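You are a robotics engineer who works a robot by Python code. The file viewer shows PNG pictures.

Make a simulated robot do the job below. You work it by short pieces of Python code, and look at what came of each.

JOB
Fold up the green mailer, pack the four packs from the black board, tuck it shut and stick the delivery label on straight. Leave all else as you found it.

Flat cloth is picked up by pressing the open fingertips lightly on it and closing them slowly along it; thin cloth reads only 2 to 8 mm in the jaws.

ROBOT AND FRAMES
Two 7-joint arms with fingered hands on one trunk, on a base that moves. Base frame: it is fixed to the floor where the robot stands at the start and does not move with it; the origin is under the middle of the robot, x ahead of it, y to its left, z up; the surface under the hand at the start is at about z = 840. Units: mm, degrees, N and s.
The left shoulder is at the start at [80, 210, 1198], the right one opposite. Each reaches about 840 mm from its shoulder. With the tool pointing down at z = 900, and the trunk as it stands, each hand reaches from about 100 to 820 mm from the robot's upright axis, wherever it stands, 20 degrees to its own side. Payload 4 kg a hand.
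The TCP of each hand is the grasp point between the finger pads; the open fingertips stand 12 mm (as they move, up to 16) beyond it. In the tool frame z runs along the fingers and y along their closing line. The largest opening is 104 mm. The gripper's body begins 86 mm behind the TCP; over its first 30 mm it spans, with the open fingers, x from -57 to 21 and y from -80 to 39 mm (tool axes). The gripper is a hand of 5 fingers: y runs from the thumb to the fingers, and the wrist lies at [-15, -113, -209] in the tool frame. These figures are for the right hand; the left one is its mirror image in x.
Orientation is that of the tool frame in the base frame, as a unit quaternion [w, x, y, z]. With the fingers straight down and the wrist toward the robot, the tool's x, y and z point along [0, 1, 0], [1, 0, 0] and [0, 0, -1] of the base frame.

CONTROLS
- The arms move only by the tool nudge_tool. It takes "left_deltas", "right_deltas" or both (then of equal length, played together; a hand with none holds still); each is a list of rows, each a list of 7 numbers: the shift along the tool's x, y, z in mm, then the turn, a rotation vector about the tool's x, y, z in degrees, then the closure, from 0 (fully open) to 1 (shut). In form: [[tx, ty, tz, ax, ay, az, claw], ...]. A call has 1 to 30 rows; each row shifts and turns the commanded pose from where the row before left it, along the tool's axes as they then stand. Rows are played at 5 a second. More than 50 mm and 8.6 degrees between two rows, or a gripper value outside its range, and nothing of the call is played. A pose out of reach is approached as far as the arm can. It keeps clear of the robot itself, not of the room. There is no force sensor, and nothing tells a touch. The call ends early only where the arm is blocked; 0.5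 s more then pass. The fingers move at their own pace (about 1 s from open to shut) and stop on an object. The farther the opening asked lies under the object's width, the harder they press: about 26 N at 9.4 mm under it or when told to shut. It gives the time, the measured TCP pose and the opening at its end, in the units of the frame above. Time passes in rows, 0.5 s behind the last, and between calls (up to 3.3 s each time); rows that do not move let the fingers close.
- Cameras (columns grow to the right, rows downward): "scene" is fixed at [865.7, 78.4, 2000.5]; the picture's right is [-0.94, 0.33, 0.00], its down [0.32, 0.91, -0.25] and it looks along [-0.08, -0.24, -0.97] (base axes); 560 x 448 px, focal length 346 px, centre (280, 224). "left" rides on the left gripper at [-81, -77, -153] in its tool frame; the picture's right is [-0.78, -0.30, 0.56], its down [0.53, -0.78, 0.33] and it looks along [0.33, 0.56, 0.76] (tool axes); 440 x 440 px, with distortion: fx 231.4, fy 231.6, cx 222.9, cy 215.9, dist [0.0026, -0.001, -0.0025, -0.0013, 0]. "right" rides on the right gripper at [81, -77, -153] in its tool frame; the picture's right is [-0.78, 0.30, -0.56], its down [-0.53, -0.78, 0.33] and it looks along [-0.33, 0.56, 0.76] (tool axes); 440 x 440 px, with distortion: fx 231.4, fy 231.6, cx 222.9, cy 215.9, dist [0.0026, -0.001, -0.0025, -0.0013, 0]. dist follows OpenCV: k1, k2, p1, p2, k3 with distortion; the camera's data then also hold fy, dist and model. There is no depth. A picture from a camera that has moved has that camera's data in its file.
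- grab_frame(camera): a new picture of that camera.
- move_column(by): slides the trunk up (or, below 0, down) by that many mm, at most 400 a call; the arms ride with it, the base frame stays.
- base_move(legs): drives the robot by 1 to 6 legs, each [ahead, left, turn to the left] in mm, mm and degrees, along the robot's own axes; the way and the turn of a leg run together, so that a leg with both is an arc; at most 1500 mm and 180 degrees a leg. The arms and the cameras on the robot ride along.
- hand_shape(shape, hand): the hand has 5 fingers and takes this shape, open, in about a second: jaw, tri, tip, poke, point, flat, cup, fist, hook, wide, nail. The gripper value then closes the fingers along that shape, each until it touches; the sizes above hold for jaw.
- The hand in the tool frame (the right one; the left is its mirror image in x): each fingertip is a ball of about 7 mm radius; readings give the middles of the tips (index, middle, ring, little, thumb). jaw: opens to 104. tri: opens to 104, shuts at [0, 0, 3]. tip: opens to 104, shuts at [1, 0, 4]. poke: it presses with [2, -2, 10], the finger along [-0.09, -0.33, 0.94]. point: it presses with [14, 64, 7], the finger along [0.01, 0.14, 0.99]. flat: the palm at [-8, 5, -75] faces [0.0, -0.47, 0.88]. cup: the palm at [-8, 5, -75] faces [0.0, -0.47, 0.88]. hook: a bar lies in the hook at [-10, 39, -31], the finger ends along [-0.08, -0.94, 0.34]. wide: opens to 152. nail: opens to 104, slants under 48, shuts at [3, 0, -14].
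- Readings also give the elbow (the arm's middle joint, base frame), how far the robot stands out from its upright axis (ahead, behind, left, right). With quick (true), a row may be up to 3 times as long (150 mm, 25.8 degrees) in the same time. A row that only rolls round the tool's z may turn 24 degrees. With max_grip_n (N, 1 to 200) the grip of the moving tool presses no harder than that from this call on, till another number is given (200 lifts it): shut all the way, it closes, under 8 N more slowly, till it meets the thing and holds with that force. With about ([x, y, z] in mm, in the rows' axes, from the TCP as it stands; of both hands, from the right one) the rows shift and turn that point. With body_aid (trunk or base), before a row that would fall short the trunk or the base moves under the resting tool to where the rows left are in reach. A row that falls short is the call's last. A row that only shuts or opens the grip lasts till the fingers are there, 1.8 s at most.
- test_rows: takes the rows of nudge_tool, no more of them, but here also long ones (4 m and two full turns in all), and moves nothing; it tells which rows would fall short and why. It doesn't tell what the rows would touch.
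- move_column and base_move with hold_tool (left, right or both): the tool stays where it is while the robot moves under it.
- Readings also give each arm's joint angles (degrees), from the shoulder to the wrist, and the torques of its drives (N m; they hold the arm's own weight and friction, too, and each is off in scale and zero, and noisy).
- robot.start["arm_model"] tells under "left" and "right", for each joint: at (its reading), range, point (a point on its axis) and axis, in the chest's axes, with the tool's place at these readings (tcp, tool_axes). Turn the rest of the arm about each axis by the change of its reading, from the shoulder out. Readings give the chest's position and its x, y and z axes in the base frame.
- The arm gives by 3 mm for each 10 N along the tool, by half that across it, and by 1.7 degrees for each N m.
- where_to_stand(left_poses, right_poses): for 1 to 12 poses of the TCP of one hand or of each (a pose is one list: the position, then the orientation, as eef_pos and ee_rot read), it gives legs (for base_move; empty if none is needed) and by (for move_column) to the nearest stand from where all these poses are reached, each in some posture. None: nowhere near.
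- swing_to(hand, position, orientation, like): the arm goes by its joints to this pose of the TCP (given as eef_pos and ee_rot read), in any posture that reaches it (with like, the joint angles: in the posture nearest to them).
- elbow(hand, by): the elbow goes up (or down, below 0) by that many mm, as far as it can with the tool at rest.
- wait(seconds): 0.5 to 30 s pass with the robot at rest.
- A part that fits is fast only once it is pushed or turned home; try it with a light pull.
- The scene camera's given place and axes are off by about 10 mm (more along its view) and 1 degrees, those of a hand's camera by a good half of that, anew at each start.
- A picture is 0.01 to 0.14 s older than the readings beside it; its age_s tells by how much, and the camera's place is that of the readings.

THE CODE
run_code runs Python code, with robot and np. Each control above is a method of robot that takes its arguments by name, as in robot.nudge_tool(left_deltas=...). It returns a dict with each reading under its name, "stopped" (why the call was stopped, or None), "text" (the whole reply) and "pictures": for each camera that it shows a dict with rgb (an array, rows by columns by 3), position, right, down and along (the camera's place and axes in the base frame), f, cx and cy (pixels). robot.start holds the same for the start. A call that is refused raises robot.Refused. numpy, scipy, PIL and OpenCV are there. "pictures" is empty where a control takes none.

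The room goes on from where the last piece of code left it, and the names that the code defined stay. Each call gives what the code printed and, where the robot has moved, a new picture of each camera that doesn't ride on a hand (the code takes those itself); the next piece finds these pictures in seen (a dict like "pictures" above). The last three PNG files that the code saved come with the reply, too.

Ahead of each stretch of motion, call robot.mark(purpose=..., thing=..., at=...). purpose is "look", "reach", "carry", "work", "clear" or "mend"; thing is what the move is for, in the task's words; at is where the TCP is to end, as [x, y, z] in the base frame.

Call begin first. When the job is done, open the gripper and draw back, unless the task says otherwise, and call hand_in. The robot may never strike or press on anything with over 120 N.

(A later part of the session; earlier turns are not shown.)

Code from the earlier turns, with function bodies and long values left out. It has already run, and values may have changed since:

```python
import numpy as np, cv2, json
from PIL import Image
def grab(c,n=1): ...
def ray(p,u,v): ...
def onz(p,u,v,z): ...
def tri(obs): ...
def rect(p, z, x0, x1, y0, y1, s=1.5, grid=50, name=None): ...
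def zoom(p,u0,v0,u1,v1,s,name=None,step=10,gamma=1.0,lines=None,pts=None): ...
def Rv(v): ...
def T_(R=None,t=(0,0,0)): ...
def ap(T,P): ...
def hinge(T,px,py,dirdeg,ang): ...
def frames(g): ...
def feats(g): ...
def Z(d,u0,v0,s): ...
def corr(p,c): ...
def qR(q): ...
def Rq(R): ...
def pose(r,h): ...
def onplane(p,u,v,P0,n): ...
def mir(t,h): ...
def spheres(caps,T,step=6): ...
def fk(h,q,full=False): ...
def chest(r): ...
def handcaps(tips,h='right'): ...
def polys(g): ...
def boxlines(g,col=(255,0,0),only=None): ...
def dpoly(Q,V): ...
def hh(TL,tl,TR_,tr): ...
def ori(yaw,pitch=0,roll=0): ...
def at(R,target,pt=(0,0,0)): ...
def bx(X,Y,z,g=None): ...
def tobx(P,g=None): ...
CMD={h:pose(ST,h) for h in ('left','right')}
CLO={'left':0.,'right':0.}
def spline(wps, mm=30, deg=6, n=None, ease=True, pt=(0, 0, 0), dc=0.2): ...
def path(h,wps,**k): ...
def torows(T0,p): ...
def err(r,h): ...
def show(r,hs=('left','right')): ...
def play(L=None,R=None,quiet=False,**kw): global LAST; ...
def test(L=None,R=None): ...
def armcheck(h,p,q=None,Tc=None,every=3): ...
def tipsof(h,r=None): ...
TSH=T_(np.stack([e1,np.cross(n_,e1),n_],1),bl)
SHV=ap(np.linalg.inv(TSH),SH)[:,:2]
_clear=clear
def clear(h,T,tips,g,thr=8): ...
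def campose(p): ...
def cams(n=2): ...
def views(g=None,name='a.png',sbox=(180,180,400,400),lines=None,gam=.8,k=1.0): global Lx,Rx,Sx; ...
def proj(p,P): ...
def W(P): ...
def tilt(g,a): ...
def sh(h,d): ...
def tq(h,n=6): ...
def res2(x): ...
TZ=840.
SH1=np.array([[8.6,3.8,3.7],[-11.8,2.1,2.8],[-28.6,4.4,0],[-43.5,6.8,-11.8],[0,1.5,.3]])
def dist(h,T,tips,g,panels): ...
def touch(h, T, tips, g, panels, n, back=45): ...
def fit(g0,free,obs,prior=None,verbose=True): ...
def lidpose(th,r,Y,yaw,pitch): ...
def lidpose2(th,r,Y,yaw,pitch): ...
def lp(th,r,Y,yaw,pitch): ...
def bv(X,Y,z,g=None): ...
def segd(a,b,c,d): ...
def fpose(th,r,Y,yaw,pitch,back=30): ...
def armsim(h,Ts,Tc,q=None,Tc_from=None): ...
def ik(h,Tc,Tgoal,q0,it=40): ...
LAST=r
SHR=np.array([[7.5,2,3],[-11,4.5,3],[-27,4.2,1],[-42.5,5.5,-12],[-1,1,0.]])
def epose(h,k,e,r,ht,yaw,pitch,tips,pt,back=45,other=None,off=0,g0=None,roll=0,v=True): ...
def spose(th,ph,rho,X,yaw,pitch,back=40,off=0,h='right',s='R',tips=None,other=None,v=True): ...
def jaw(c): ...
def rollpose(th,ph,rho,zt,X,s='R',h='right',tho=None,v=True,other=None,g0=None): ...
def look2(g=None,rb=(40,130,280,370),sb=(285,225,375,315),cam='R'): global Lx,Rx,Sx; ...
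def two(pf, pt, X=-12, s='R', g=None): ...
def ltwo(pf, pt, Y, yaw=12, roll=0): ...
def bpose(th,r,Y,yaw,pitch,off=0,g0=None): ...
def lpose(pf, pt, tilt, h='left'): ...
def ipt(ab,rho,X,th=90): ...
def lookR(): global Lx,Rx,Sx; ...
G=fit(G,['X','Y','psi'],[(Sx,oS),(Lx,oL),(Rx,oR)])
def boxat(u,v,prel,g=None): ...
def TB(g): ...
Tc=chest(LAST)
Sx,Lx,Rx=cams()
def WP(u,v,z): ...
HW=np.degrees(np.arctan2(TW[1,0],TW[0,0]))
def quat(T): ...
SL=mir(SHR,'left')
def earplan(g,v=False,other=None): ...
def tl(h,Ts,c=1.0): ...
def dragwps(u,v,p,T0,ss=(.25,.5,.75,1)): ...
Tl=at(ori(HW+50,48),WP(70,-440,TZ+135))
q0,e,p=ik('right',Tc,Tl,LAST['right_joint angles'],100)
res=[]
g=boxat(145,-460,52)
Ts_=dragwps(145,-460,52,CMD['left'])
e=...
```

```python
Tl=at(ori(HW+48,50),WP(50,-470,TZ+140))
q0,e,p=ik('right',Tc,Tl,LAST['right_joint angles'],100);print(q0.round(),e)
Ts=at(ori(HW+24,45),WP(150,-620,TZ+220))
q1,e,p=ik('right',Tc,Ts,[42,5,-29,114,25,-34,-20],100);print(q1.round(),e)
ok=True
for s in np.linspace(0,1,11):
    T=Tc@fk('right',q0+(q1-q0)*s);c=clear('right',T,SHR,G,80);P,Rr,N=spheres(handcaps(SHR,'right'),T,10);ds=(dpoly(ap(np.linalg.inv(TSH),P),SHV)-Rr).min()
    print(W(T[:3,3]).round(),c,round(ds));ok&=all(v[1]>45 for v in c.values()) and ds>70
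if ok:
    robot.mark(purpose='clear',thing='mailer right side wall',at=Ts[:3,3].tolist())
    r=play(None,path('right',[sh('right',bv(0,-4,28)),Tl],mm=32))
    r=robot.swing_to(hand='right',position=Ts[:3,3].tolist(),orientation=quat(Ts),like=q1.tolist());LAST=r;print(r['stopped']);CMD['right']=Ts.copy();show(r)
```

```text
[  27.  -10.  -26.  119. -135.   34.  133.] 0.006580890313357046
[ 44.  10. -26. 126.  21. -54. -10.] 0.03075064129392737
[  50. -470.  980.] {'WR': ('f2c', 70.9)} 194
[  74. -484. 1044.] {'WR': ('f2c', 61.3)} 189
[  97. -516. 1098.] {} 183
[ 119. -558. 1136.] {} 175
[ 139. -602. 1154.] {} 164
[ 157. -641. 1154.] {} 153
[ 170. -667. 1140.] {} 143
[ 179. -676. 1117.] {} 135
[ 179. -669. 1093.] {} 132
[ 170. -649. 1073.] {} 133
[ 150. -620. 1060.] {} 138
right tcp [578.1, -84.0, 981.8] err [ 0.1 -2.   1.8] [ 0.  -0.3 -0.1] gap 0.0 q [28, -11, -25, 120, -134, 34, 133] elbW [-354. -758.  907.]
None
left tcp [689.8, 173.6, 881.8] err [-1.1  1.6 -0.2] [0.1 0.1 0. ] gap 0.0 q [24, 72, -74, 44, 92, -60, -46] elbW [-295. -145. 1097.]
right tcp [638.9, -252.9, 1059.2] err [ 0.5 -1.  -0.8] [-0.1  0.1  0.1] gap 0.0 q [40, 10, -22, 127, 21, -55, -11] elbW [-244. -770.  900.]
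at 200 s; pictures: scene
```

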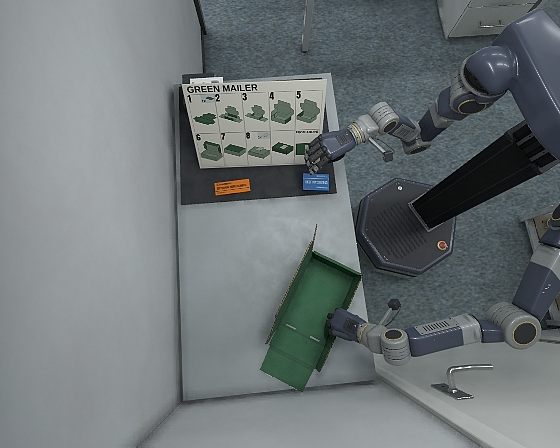

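```python
views(G)
print(tobx(ap(pose(LAST,'left'),np.array(LAST['left_fingertips']))).round(1))
Tc=chest(LAST)
Tsb=at(ori(HW+20,28),WP(250,-680,TZ+255))
for (u,v,p) in [(148,-460,50),(145,-460,56)]:
    g=boxat(u,v,p);FLp,BLp=earplan(g)
    Ts=dragwps(u,v,p,CMD['left'])
    Tu=at(ori(g['psi']-90,55),bx(-10,265,-15,g));Tv=at(ori(g['psi']-90,35),bx(-10,225,100,g));Tw=at(ori(g['psi']-90,0),bx(-10,117,28,g))
    Ls=Ts+FLp+BLp+[Tu,Tv,Tw]
    r=robot.test_rows(left_deltas=torows(CMD['left'],[(T,1) for T in Ls]),right_deltas=torows(CMD['right'],[(Tsb,1)]*len(Ls)));print(r['text'][:500])
    print(hh(Ts[-1],jaw(1),Tsb,SHR),clear('right',Tsb,SHR,g,60))
```

```text
[[-76.7  16.5  37.1]
 [-75.9  36.1  37.5]
 [-74.8  52.4  43.3]
 [-77.2  69.1  53.5]
 [-88.4  24.7  38.4]]
every row is in reach
left fingertips at the last pose, as now bent (base frame): [[598.0, -13.0, 864.0], [610.0, -5.0, 864.0], [623.0, 4.0, 869.0], [636.0, 15.0, 881.0], [594.0, -1.0, 865.0]]
right fingertips at the last pose, as now bent (base frame): [[725.0, -327.0, 1093.0], [725.0, -346.0, 1093.0], [724.0, -362.0, 1096.0], [724.0, -377.0, 1108.0], [724.0, -335.0, 1097.0]]
('wr', 'cam', 91) {}
every row is in reach
left fingertips at the last pose, as now bent (base frame): [[587.0, -21.0, 864.0], [598.0, -12.0, 864.0], [610.0, -1.0, 869.0], [622.0, 11.0, 881.0], [581.0, -9.0, 865.0]]
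right fingertips at the last pose, as now bent (base frame): [[725.0, -327.0, 1093.0], [725.0, -346.0, 1093.0], [724.0, -362.0, 1096.0], [724.0, -377.0, 1108.0], [724.0, -335.0, 1097.0]]
('wr', 'cam', 79) {}
at 207 s; pictures: scene, a.png, s.png
```

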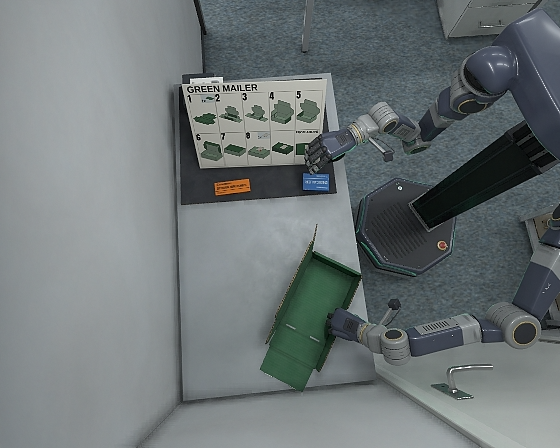

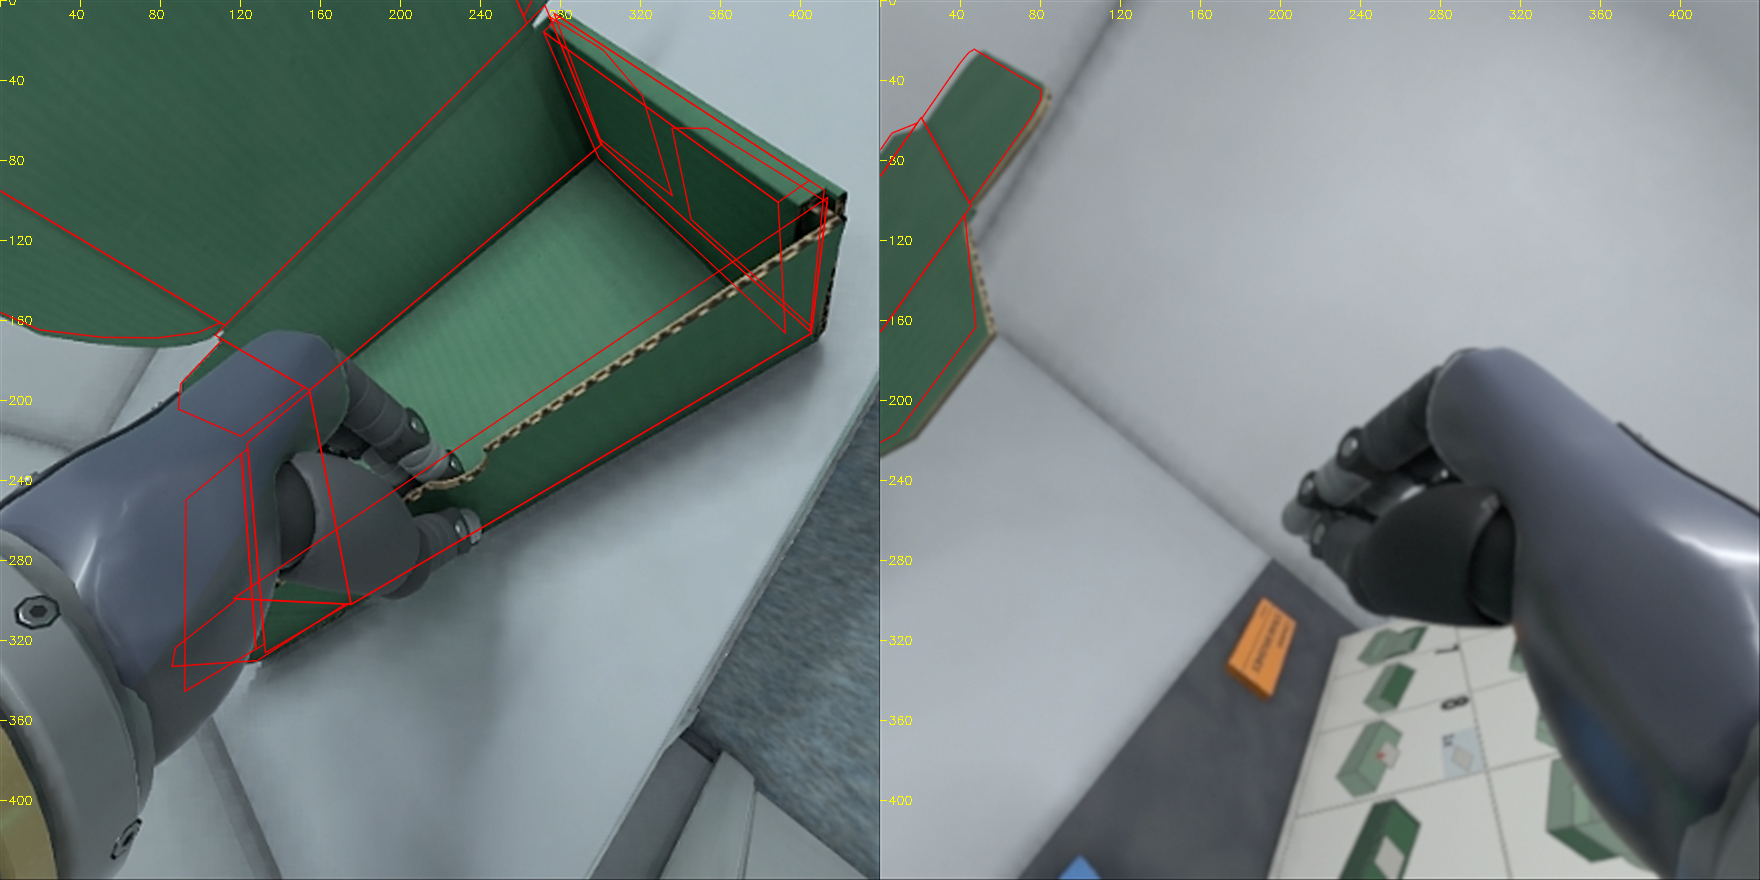

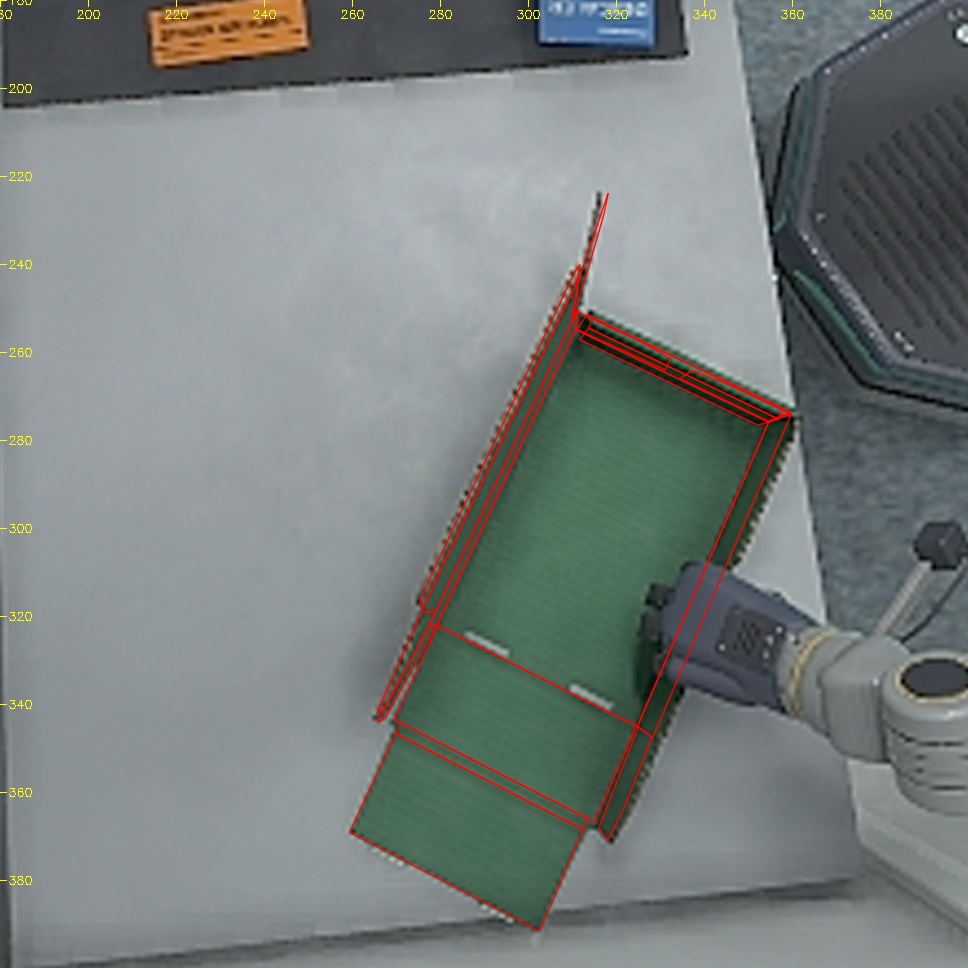

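```python
Ts=[T_(None,[0,0,1])@T for T in dragwps(145,-460,56,CMD['left'],ss=(.08,.25,.5,.75,1))]
pl=path('left',Ts,mm=22,deg=5)
pr=path('right',[Tsb],n=9)
print(len(pl))
M0=np.linalg.inv(CMD['left'])@TB(G)
print([W(ap(T@M0,[-74,274,0]))[:2].round().tolist() for T,c in pl[:8]])
robot.mark(purpose='carry',thing='mailer',at=Ts[-1][:3,3].tolist())
r=play(pl,pr)
Gold=dict(G);G=boxat(145,-460,56)
views(G,sbox=(220,150,440,370))
```

```text
20
[[223.0, 9.0], [205.0, -1.0], [183.0, -12.0], [159.0, -24.0], [135.0, -36.0], [111.0, -50.0], [88.0, -65.0], [64.0, -82.0]]
left tcp [596.3, -129.2, 883.2] err [-0.4  0.8  0.2] [0.2 0.1 0.2] gap 0.0 q [-27, 71, -77, 51, 32, -98, 104] elbW [-180. -357. 1102.]
right tcp [721.9, -334.2, 1094.7] err [ 1.1  0.2 -0.3] [0.2 0.2 0.1] gap 0.0 q [43, 46, -20, 102, 27, -79, -2] elbW [ -86. -816.  976.]
at 216 s; pictures: scene, a.png, s.png
```

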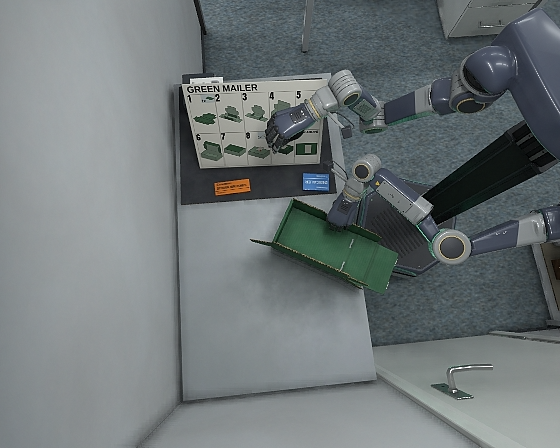

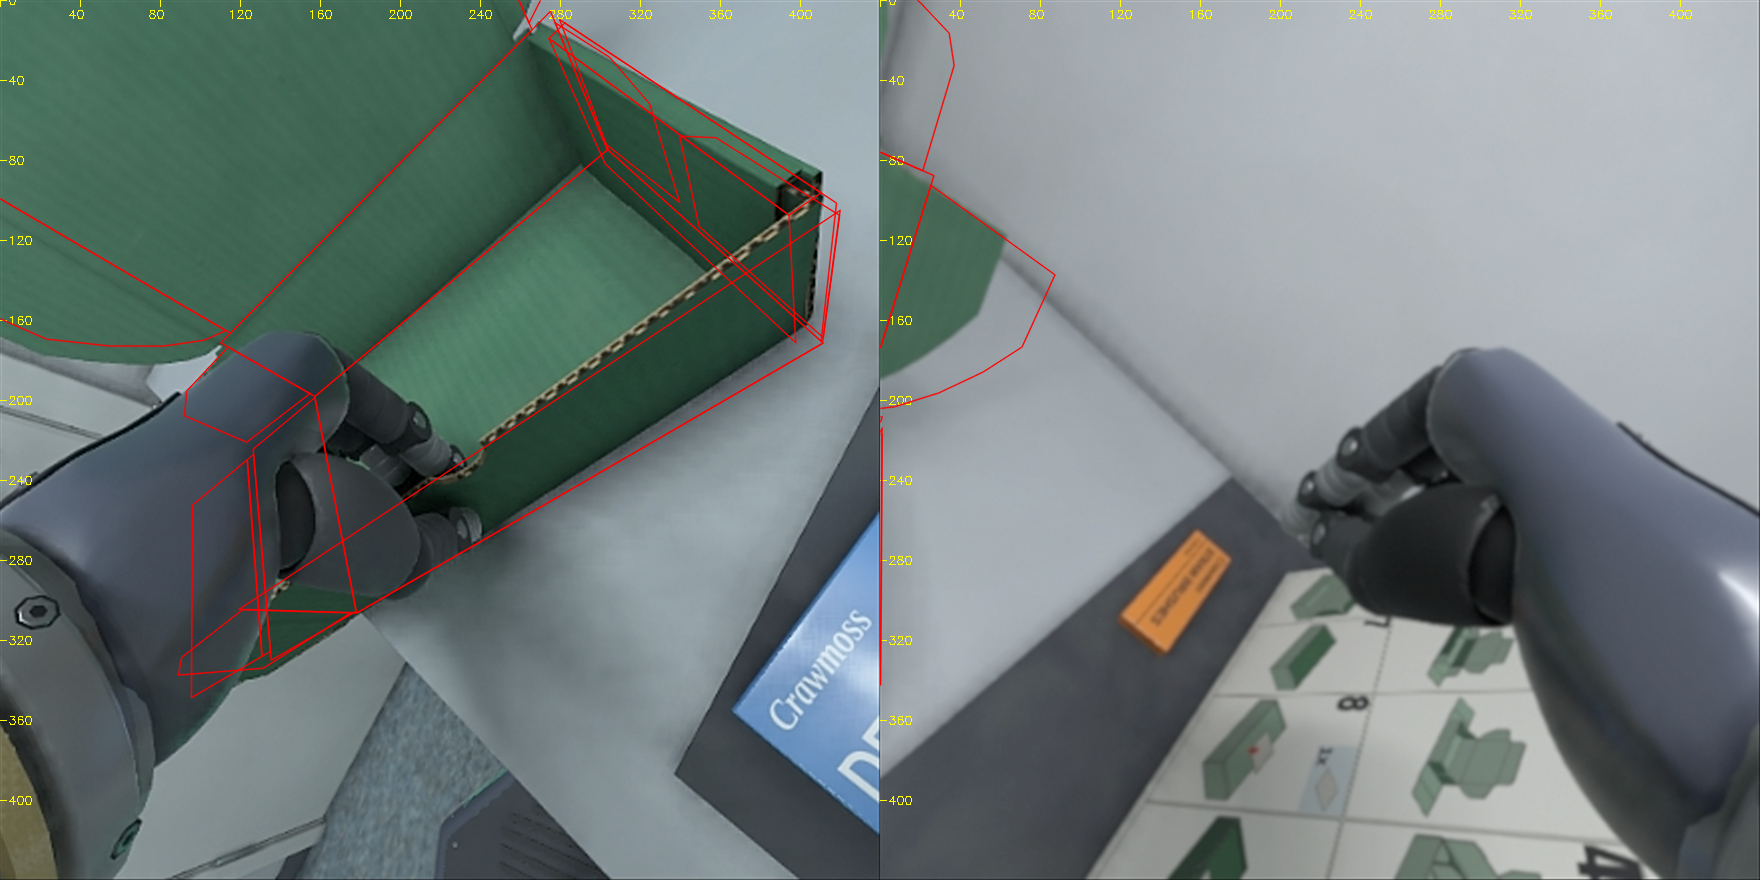

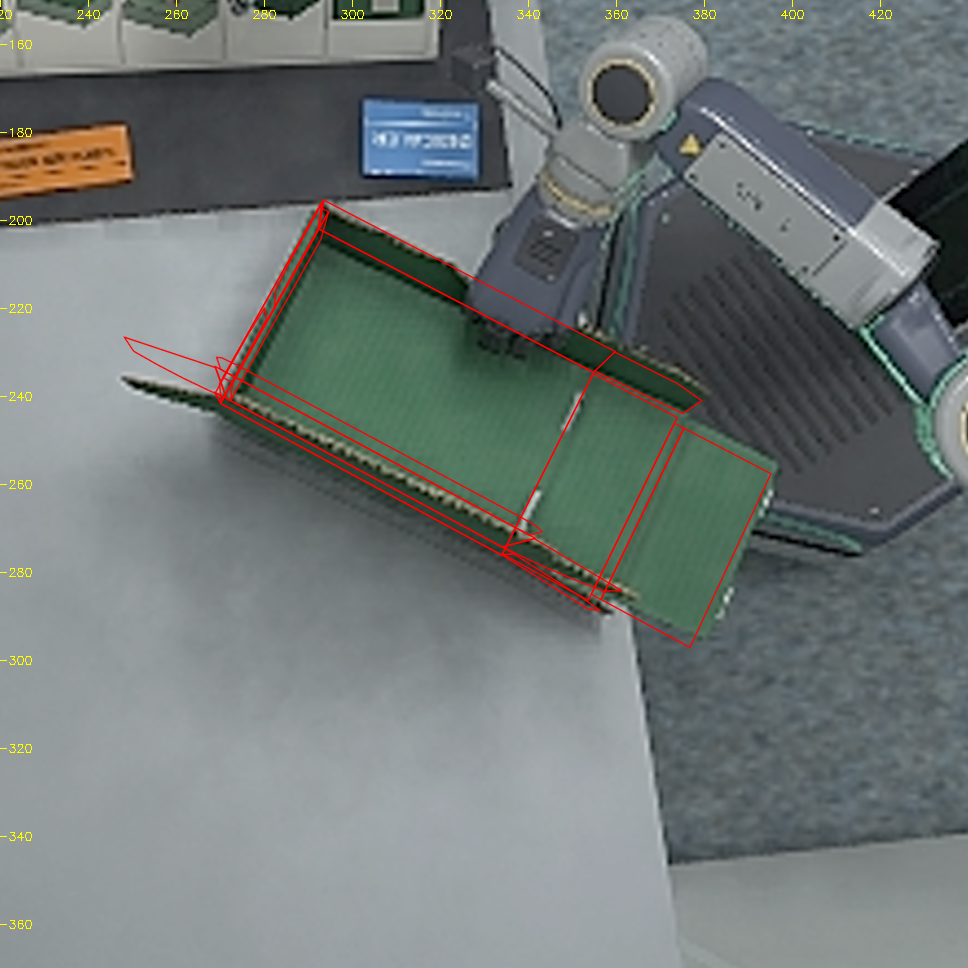

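```python
G.update(B=82,lid=0)
psi=G['psi']
TFL0=epose('left','FL',0,58,38,-42,35,SHR,SL[0],off=14)
T0=CMD['left'].copy()
wl=[(T_(None,[0,0,2])@T0,0.7),(T_(None,bv(-4,12,50))@T0,0.65),(at(ori(psi-22,20),bx(-135,110,85)),0.9),(TFL0,1.0)]
pl=path('left',wl,mm=28,deg=6,dc=0.15)
TRh=at(ori(psi+20,6),bx(-10,-20,3))
wr=[at(ori(psi-10,15),bx(-45,-110,185)),at(ori(psi+17,7),bx(-12,-28,100)),T_(None,[0,0,22])@TRh,TRh]
pr=[(CMD['right'],1.0)]*3+path('right',wr,mm=28,deg=6)
print(len(pl),len(pr))
def chk(pl,pr,g,step=2,thr=10):
    n=max(len(pl or []),len(pr or []))
    for i in list(range(0,n-1,step))+[n-1]:
        a=pl[min(i,len(pl)-1)] if pl else (CMD['left'],CLO['left']);b=pr[min(i,len(pr)-1)] if pr else (CMD['right'],CLO['right'])
        print(i,clear('left',a[0],jaw(a[1]),g,thr) if pl else '',clear('right',b[0],jaw(b[1]),g,thr) if pr else '',hh(a[0],jaw(a[1]),b[0],jaw(b[1])))
chk(pl,pr,G)
test(pl,pr)
```

```text
FL 0 f1b -18.0 [-121.  179.   40.] {'FL': ('f2c', 8.6)} 
15 18
0 {'F': ('tc', -0.6)} {} ('wr', 'cam', 78)
2 {} {} ('wr', 'cam', 76)
4 {} {} ('wr', 'cam', 46)
6 {} {} ('cam', 'cam', 72)
8 {} {} ('cam', 'cam', 129)
10 {} {} ('palm', 'cam', 138)
12 {} {} ('palm', 'cam', 156)
14 {'FL': ('f2c', 4.4)} {} ('palm', 'cam', 166)
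16 {'FL': ('f2c', 4.4)} {'base': ('tc', 2.7), 'table': ('tc', 4.7)} ('f0a', 'cam', 143)
17 {'FL': ('f2c', 4.4)} {'base': ('f0c', -7.0), 'table': ('f0c', -7.0)} ('f0a', 'cam', 138)
TEST every row is in reach
left fingertips at the last pose, as now bent (base frame): [[467.0, -42.0, 881.0], [467.0, -25.0, 882.0], [463.0, -8.0, 885.0], [454.0, 7.0, 894.0], [455.0, -37.0, 875.0]]
right fingertips at the last pose, as now bent (base frame): [[674.0, -110.0, 839.0], [690.0, -121.0, 840.0], [703.0, -129.0, 844.0], [718.0, -134.0, 855.0], [681.0, -114.0, 843.0]]
at 219 s; pictures: scene
```

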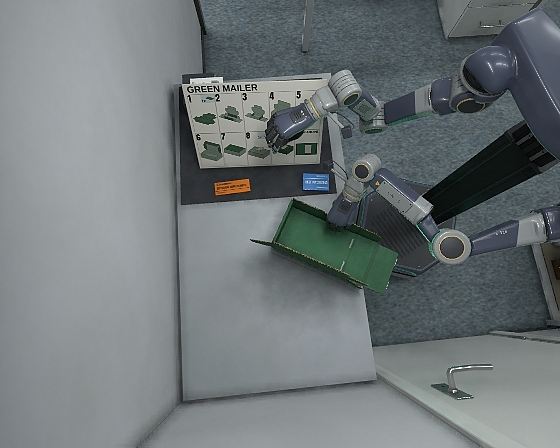

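```python
TFL0=epose('left','FL',0,58,38,-42,35,SHR,SL[0],off=20)
wl[-1]=(TFL0,1.0)
pl=path('left',wl,mm=28,deg=6,dc=0.15)
pr=[(CMD['right'],1.0)]*5+path('right',wr,mm=28,deg=6)
robot.mark(purpose='reach',thing='mailer: front-left ear and floor',at=TFL0[:3,3].tolist())
r=play(pl,pr,max_grip_n=15)
views(None,sbox=(240,170,410,320),k=1.0)
zoom(Sx,240,170,410,320,6,'s.png',gamma=.7)
```

```text
FL 0 f1b -18.0 [-127.  179.   40.] {} 
left tcp [452.6, -40.5, 880.7] err [-2.5 -0.5 -0.1] [-0.1  0.3  0.6] gap 0.0 q [1, 69, -131, 113, -10, -105, 124] elbW [-215. -229. 1104.]
right tcp [679.7, -115.2, 852.1] err [1.2 1.8 9.1] [ 0.5 -0.6  0.3] gap 0.0 q [29, 39, -35, 72, 52, -72, -46] elbW [-103. -770.  958.]
at 225 s; pictures: scene, a.png, s.png
```

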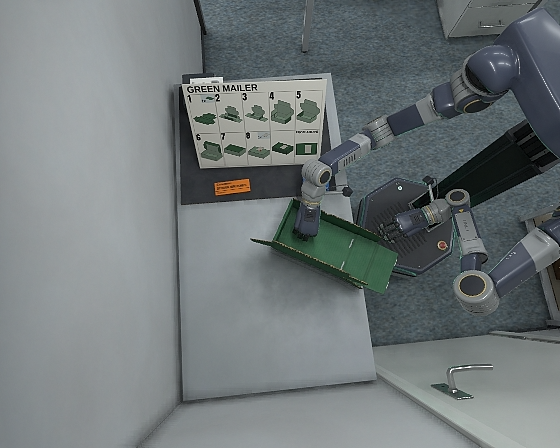

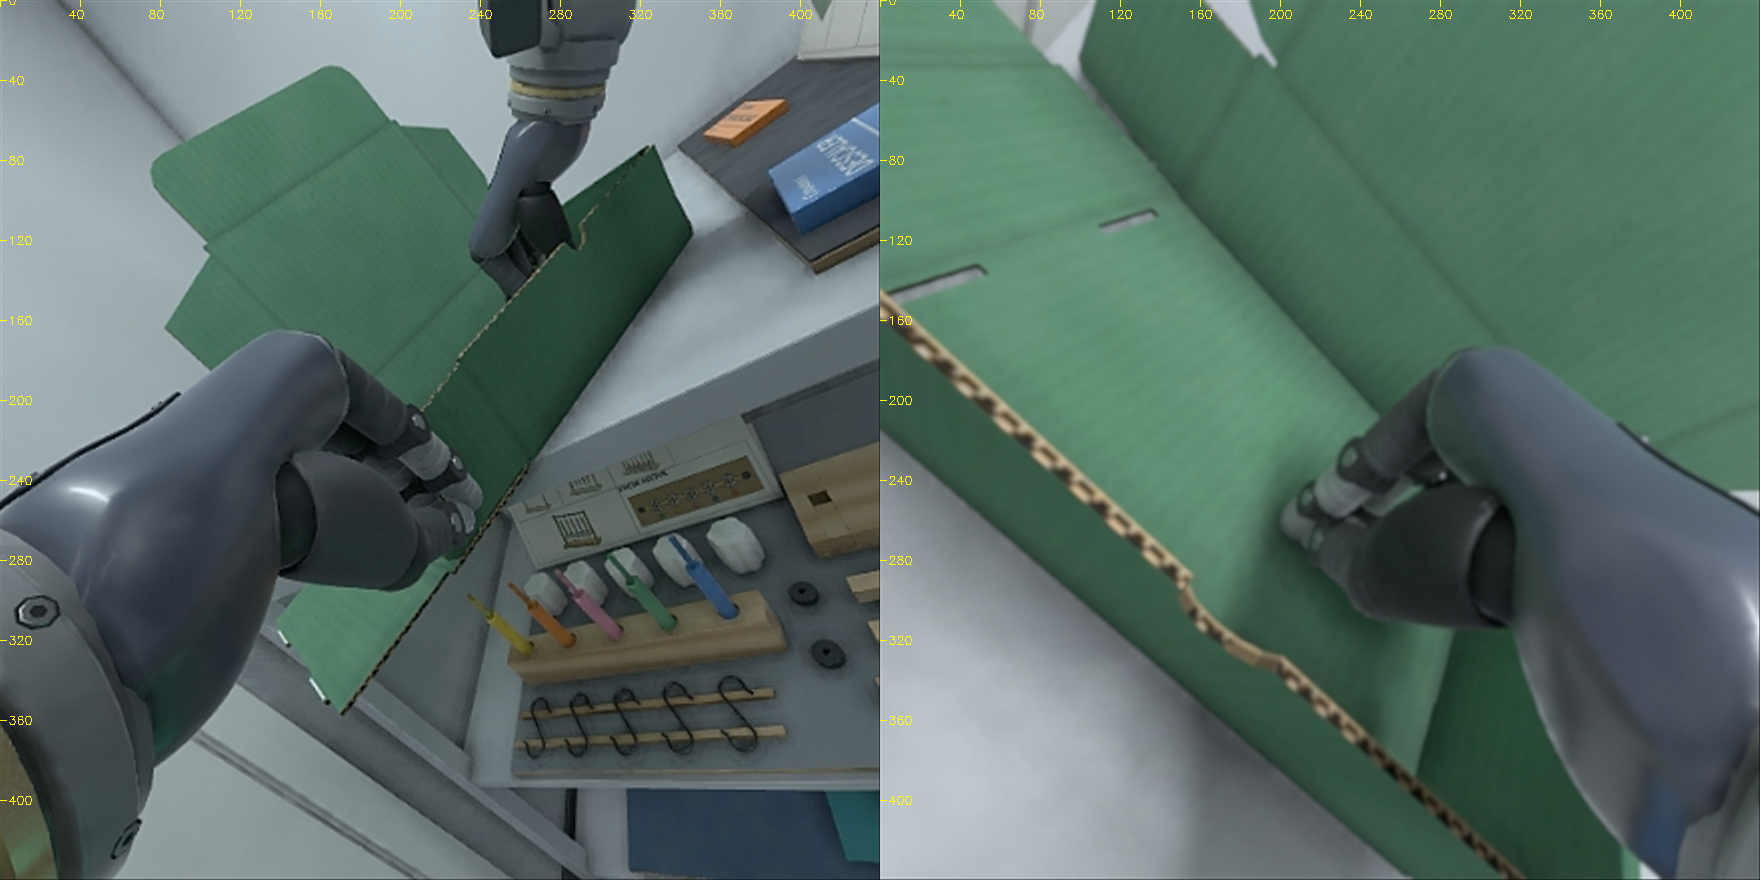

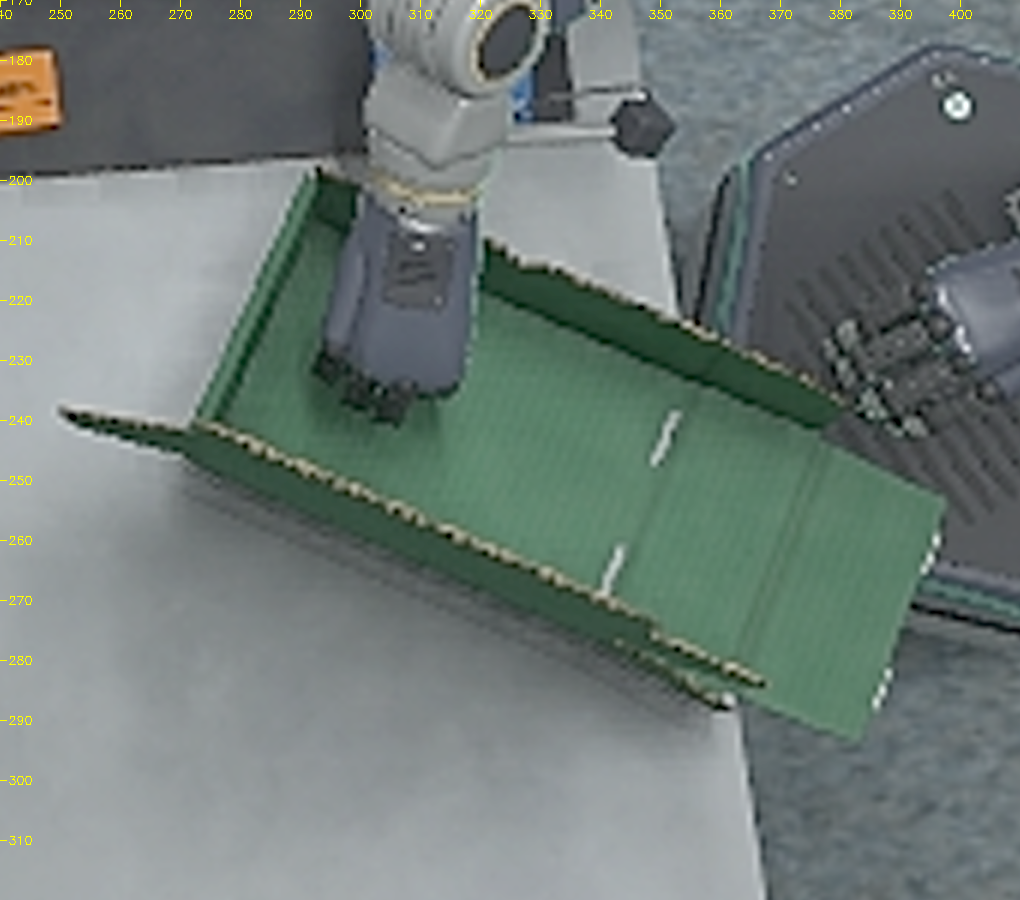

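```python
oS=Z({'slotFL':(666,438),'slotBL':(614,570),'ioFL':(947,499),'ioBL':(858,741),'e1BL':(732,707),'w1L':(766,685),'w1R':(60,411),'ftR':(318,169),'e1FL':(845,407)},240,170,6)
oL=Z({'cFR':(693,233),'ftR':(655,146),'lfR':(399,121),'lfL':(204,247),'w1L':(166,328),'w1R':(448,129),'ioFL':(341,714),'ftL':(459,360)},0,0,2)
oR=Z({'slotBL':(248,220),'lrL':(396,66)},0,0,2)
G=fit(G,['X','Y','psi','F','B','lid','WL','WR','FL','BL','L'],[(Sx,oS),(Lx,oL),(Rx,oR)])
psi=G['psi'];print(W(bx(0,0,0)),psi-HW)
ln=boxlines(G)
a=zoom(Lx,0,0,440,440,2,step=40,gamma=.8,lines=ln);b=zoom(Rx,0,0,440,440,2,step=40,gamma=.8,lines=ln)
Image.fromarray(np.hstack([a,b])).save('a.png')
print(tobx(ap(pose(LAST,'left'),np.array(LAST['left_fingertips']))).round(1),LAST['left_fingertips'])
print(tobx(ap(pose(LAST,'right'),np.array(LAST['right_fingertips']))).round(1))
```

```text
X=669.5(0.6) Y=-85.8(0.6) psi=46.6(0.2) F=86.2(1.0) B=86.5(1.5) lid=-4.5(2.3) WL=3.3(1.9) WR=-10.4(1.8) FL=-0.1(1.6) BL=-6.1(1.6) L=-0.0(0.4) rms 0.89 {'lfR': [-4.1, -0.3]}
[ 139.6 -451.4  840. ] 60.69668806032243
[[-116.6  180.5   39. ]
 [-106.3  193.1   39.3]
 [ -94.8  206.8   42.3]
 [ -86.7  220.2   53.7]
 [-117.   189.1   36.7]] [[-6.0, 3.6, 4.6], [10.1, 2.2, 3.2], [27.9, 2.4, -0.4], [43.0, 5.5, -12.1], [-0.3, -3.0, 2.8]]
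[[-12.5 -19.8   9. ]
 [-10.5 -38.2   9.9]
 [ -5.2 -53.3  12.4]
 [  1.  -67.5  25.3]
 [-12.  -28.4  10.9]]
at 225 s; pictures: a.png
```

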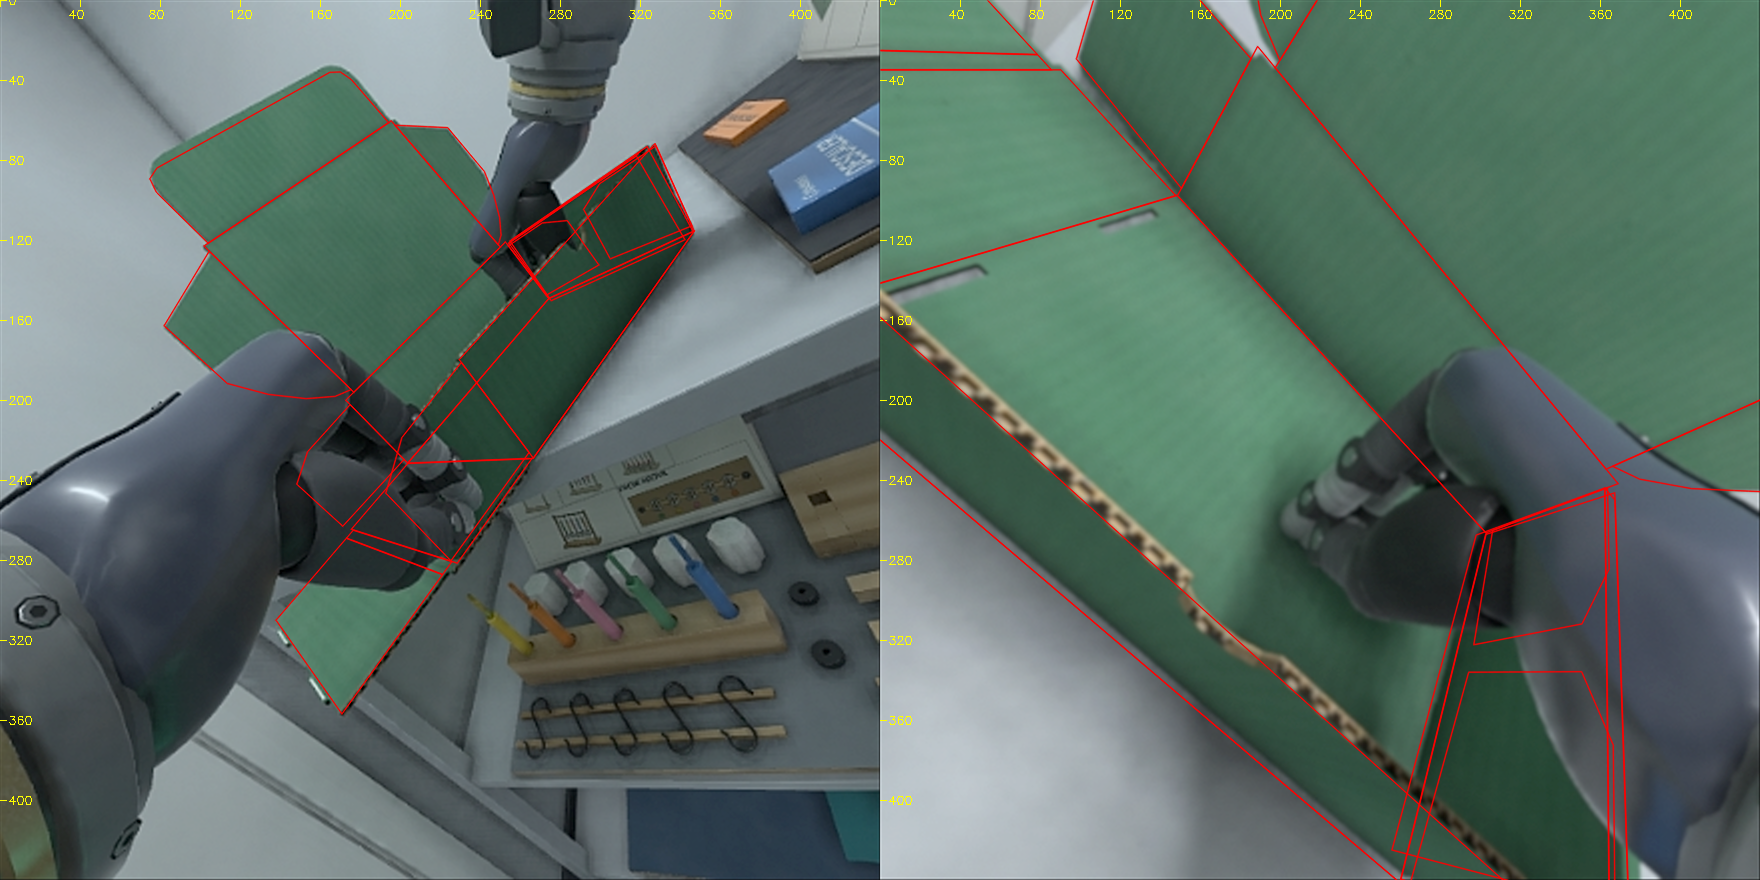

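```python
TRh=CMD['right'].copy();oth=(TRh,SH1)
def ep(k,e,yw,r=58,pit=35,ht=38,g=None,off=0,v=True):
    T=epose('left',k,e,r,ht,yw,pit,SHR,SL[0],g0=g,off=off,v=False)
    gg=dict(g or G);gg[k]=e
    if v: print(k,e,tobx(ap(T,SL[0])).round(),clear('left',T,SHR,gg,12),hh(T,SHR,TRh,SH1))
    return T
FLp=[ep('FL',e,yw,r) for e,yw,r in ((2,-46,52),(30,-54,54),(60,-65,56),(90,-78,56),(115,-86,58),(139,-92,60))]
pl=path('left',FLp,mm=16,deg=5)
print(len(pl));test(pl)
print(armsim('left',FLp,chest(LAST)))
```

```text
FL 2 [-117.  174.   38.] {'FL': ('f2c', 0.1)} ('f0a', 'cam', 135)
FL 30 [-77. 180.  40.] {'FL': ('f1b', 0.1)} ('f0a', 'cam', 148)
FL 60 [-43. 163.  43.] {'FL': ('f1c', 0.1)} ('f0a', 'cam', 149)
FL 90 [-27. 135.  44.] {'FL': ('f0b', 0.0)} ('f0b', 'palm', 129)
FL 115 [-25. 108.  44.] {'FL': ('f0b', 0.0)} ('f1b', 'palm', 101)
FL 139 [-34.  83.  43.] {'FL': ('f0b', 0.0)} ('f1b', 'palm', 75)
14
TEST every row is in reach
left fingertips at the last pose, as now bent (base frame): [[588.0, -53.0, 884.0], [598.0, -40.0, 883.0], [610.0, -27.0, 886.0], [617.0, -13.0, 898.0], [587.0, -44.0, 881.0]]
({'e': 0, 'lim': 4, 'hand': 109, 'wall': 92, 'elbz': 9999, 'j': 3}, [18, 90, -138, 87, -66, -31, 165], array([-257., -158., 1214.]))
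at 225 s; pictures: scene
```

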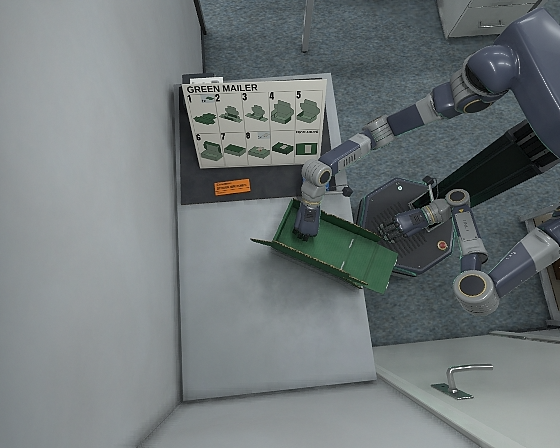

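```python
Tc=chest(LAST)
def family(h,T,seeds):
    for q0 in seeds:
        q,e,p=ik(h,Tc,T,q0,150);print('   ',q.round().astype(int).tolist(),round(e),W(p[3]).round())
seeds=[[0,10,0,100,0,-60,0],[10,30,-30,100,20,-60,0],[10,50,-70,100,30,-60,30],[5,70,-110,100,10,-70,90]]
g70=dict(G,FL=70)
for nm,T in [('now',CMD['left']),('FLend',FLp[-1]),('BL0',ep('BL',-6,-100,g=g70)),('BLend',ep('BL',139,-66,g=g70)),('under',at(ori(psi-90,55),bx(-10,265,-15))),('pinch',at(ori(psi-90,0),bx(-10,117,28)))]:
    print(nm);family('left',T,seeds)
```

```text
BL -6 [101. 177.  39.] {'BL': ('f0b', 0.0)} ('f0b', 'f0a', 194)
BL 139 [24. 95. 43.] {'B': ('f3b', 7.9), 'lid': ('f3b', 9.8), 'WL': ('f3b', 8.5), 'BL': ('f2b', 0.3)} ('f0b', 'f0a', 92)
now
    [-23, -14, -32, 112, -62, -49, 57] 0 [-552. -370.  912.]
    [-1, -19, -47, 112, -63, -42, 52] 0 [-569. -407.  919.]
    [48, 24, -127, 112, -50, -75, 77] 0 [-444. -244.  930.]
    [10, 60, -127, 112, -21, -100, 111] 0 [-260. -206. 1059.]
FLend
    [-8, 15, -9, 87, 56, -50, -55] 0 [-408. -353.  905.]
    [13, 18, -35, 87, 59, -45, -51] 0 [-412. -318.  909.]
    [39, 43, -88, 88, 70, -19, -28] 0 [-396. -182.  980.]
    [35, 65, -109, 87, -30, -4, 96] 0 [-347. -128. 1077.]
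BL0
    [9, 30, 3, 67, 69, -79, -79] 0 [-354. -300.  930.]
    [25, 32, -25, 67, 81, -71, -77] 0 [-381. -259.  935.]
    [45, 45, -68, 67, 110, -53, -79] 0 [-415. -174.  982.]
    [46, 68, -106, 67, -16, 37, 77] 0 [-398. -102. 1094.]
BLend
    [-11, 10, -11, 93, 19, -33, -17] 0 [-431. -362.  901.]
    [9, 12, -35, 93, 17, -32, -10] 0 [-432. -339.  903.]
    [38, 27, -78, 93, 3, -29, 25] 0 [-424. -247.  930.]
    [30, 70, -117, 93, -24, -39, 106] 0 [-322. -128. 1106.]
under
    [7, -7, 11, 83, 97, -75, -105] 0 [-507. -408.  903.]
    [36, -7, -14, 83, 93, -78, -104] 0 [-494. -421.  904.]
    [69, 58, -139, 83, 38, 48, 10] 0 [-500. -114. 1055.]
    [59, 65, -147, 86, -119, -54, 172] 16 [-452.  -97. 1088.]
pinch
    [-13, 32, -11, 82, 25, -82, -28] 0 [-324. -338.  936.]
    [4, 37, -36, 82, 35, -77, -19] 0 [-326. -282.  949.]
    [20, 53, -72, 82, 52, -63, -4] 0 [-316. -192. 1014.]
    [17, 91, -117, 82, 84, -27, 16] 0 [-260. -156. 1213.]
at 225 s; pictures: none, as the robot has not moved
```

```python
robot.mark(purpose='reach',thing='mailer front-left ear',at=CMD['left'][:3,3].tolist())
r=robot.elbow(hand='left',by=-185);LAST=r;print(r['stopped'],r['text'][:200]);show(r)
print(armsim('left',FLp,chest(LAST)))
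pl=path('left',FLp,mm=16,deg=5);test(pl)
```

```text
None clock: 227.4
left_eef_pos: [452.5, -40.4, 881.2]
left_ee_rot: [0.211, 0.672, 0.678, 0.212]
left_finger_gap: 0.0
left_shape: jaw
left_fingertips: [[-6.0, 3.6, 4.6], [10.1, 2.2, 3.2], [27.9, 2.4, -0.4],
left tcp [452.5, -40.4, 881.2] err [-2.6 -0.4  0.4] [-0.1  0.2  0.6] gap 0.0 q [51, 21, -128, 113, -51, -74, 75] elbW [-448. -253.  922.]
right tcp [679.8, -114.9, 852.2] err [1.3 2.1 9.2] [ 0.4 -0.7  0.3] gap 0.0 q [29, 39, -35, 72, 52, -72, -46] elbW [-103. -770.  958.]
({'e': 0, 'lim': 21, 'hand': 68, 'wall': 72, 'elbz': 9999, 'j': 3}, [35, 63, -107, 87, -1, -3, 64], array([-352., -130., 1067.]))
TEST every row is in reach
left fingertips at the last pose, as now bent (base frame): [[588.0, -53.0, 884.0], [598.0, -40.0, 883.0], [610.0, -27.0, 886.0], [617.0, -13.0, 898.0], [587.0, -44.0, 881.0]]
at 227 s; pictures: scene
```

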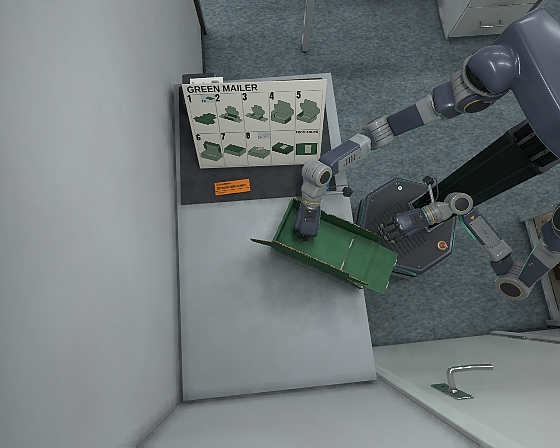

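```python
Tc=chest(LAST)
def simq(h,Ts,q=None):
    q=np.array(q if q is not None else LAST[h+'_joint angles'],float);T0=CMD[h]
    for T in Ts:
        for Ti,c in spline([(T0,0),(T,0)],mm=20,deg=5,ease=False): q,e,p=ik(h,Tc,Ti,q)
        print('    ',q.round().astype(int).tolist(),round(e),W(p[3]).round());T0=T
    return q
FLp=[ep('FL',e,yw,r,pit) for e,yw,r,pit in ((2,-46,52,33),(30,-53,54,28),(60,-62,56,23),(90,-72,56,20),(115,-78,58,18),(139,-84,60,18))]
BLp=[ep('BL',e,yw,r,pit,g=g70) for e,yw,r,pit in ((-6,-96,58,22),(30,-92,56,22),(60,-85,56,22),(90,-76,56,22),(115,-68,58,24),(139,-62,60,26))]
simq('left',FLp+BLp)
```

```text
FL 2 [-118.  174.   37.] {'FL': ('f2c', 0.1)} ('f0a', 'cam', 134)
FL 30 [-79. 181.  40.] {'FL': ('f1b', 0.1)} ('palm', 'cam', 145)
FL 60 [-45. 167.  42.] {'FL': ('f1b', 0.2)} ('palm', 'cam', 142)
FL 90 [-27. 140.  44.] {'FL': ('f0b', 0.1)} ('f0a', 'palm', 125)
FL 115 [-23. 113.  44.] {'FL': ('f0b', 0.0)} ('f0a', 'palm', 96)
FL 139 [-32.  86.  43.] {'FL': ('f0b', 0.0)} ('f1a', 'palm', 67)
BL -6 [101. 177.  39.] {'WL': ('palm', 9.5), 'BL': ('f0b', 0.0)} ('f0b', 'f0a', 190)
BL 30 [ 69. 178.  41.] {'WL': ('palm', 4.6), 'BL': ('f0b', 0.0)} ('f0a', 'palm', 178)
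BL 60 [ 43. 165.  42.] {'WL': ('palm', -2.7), 'BL': ('f0b', 0.0)} ('f0a', 'palm', 157)
BL 90 [ 26. 140.  43.] {'WL': ('f3a', 0.3), 'BL': ('f0b', 0.0)} ('f0a', 'palm', 130)
BL 115 [ 21. 115.  44.] {'B': ('f3b', 11.4), 'WL': ('f3a', 7.8), 'BL': ('f1b', 0.0)} ('f0a', 'palm', 107)
BL 139 [21. 94. 44.] {'B': ('f3b', 9.6), 'lid': ('f3b', 10.5), 'WL': ('f3b', 10.0), 'BL': ('f2b', 0.3)} ('f0a', 'palm', 88)
     [51, 18, -125, 112, -49, -72, 71] 0 [-457. -269.  918.]
     [56, 27, -119, 116, -29, -62, 61] 0 [-462. -228.  937.]
     [52, 33, -102, 113, -3, -54, 42] 0 [-449. -209.  949.]
     [42, 43, -92, 105, 19, -47, 29] 0 [-408. -179.  979.]
     [35, 49, -87, 97, 31, -44, 23] 0 [-371. -168. 1003.]
     [29, 53, -86, 91, 40, -40, 16] 0 [-343. -169. 1018.]
     [46, 58, -84, 74, 104, -42, -56] 0 [-404. -128. 1040.]
     [50, 57, -89, 84, 92, -36, -41] 0 [-423. -126. 1037.]
     [50, 56, -94, 92, 67, -30, -13] 0 [-424. -128. 1034.]
     [45, 49, -90, 96, 37, -36, 15] 0 [-410. -154. 1003.]
     [39, 43, -86, 96, 16, -41, 31] 0 [-396. -184.  978.]
     [32, 40, -83, 94, 3, -44, 42] 0 [-380. -205.  967.]
at 227 s; pictures: none, as the robot has not moved
```

```python
BL0=ep('BL',-6,-97,58,33,g=g70,off=12)
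back=[at(ori(psi-82,20),bx(-18,122,44),SL[0]),at(ori(psi-85,24),bx(-2,178,46),SL[0]),at(ori(psi-90,29),bx(50,214,46),SL[0]),at(ori(psi-95,32),bx(105,210,42),SL[0]),BL0]
pl=path('left',FLp,mm=15,deg=5)
p2=spline([(FLp[-1],1.0)]+[(T,1.0) for T in back],mm=26,deg=6)
print(len(pl),len(p2))
for T,c in p2[::2]: print(tobx(ap(T,SL[0])).round(),clear('left',T,SHR,dict(G,FL=139),10))
robot.mark(purpose='work',thing='mailer front-left ear',at=FLp[-1][:3,3].tolist())
r=play(pl)
Sx,Lx,Rx=cams();a=zoom(Sx,240,170,410,320,5,gamma=.7)
robot.mark(purpose='reach',thing='mailer back-left ear',at=BL0[:3,3].tolist())
r=play(p2)
Sx,Lx,Rx=cams();b=zoom(Sx,240,170,410,320,5,gamma=.7,lines=boxlines(dict(G,FL=75)))
Image.fromarray(np.hstack([a,b])).save('s.png')
a=zoom(Lx,0,0,440,440,2,step=40,gamma=.8);b=zoom(Rx,0,0,440,440,2,step=40,gamma=.8,lines=boxlines(dict(G,FL=75)))
Image.fromarray(np.hstack([a,b])).save('a.png')
```

```text
BL -6 [113. 176.  38.] {} ('f0b', 'f0a', 198)
14 12
[-28.  95.  43.] {'FL': ('f0b', 9.7)}
[-15. 138.  45.] {}
[  1. 181.  46.] {}
[ 41. 210.  46.] {}
[ 89. 217.  44.] {}
[113. 189.  39.] {}
left tcp [586.9, -42.6, 885.3] err [-1.  -0.3 -0.2] [-0.   0.1  0.4] gap 0.0 q [29, 64, -97, 92, 38, -34, 32] elbW [-321. -142. 1071.]
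left tcp [620.7, 125.1, 879.4] err [-2.4  0.6 -0. ] [0.1 0.1 0.5] gap 0.0 q [38, 87, -132, 70, 38, 35, 47] elbW [-344.  -97. 1193.]
at 238 s; pictures: scene, s.png, a.png
```

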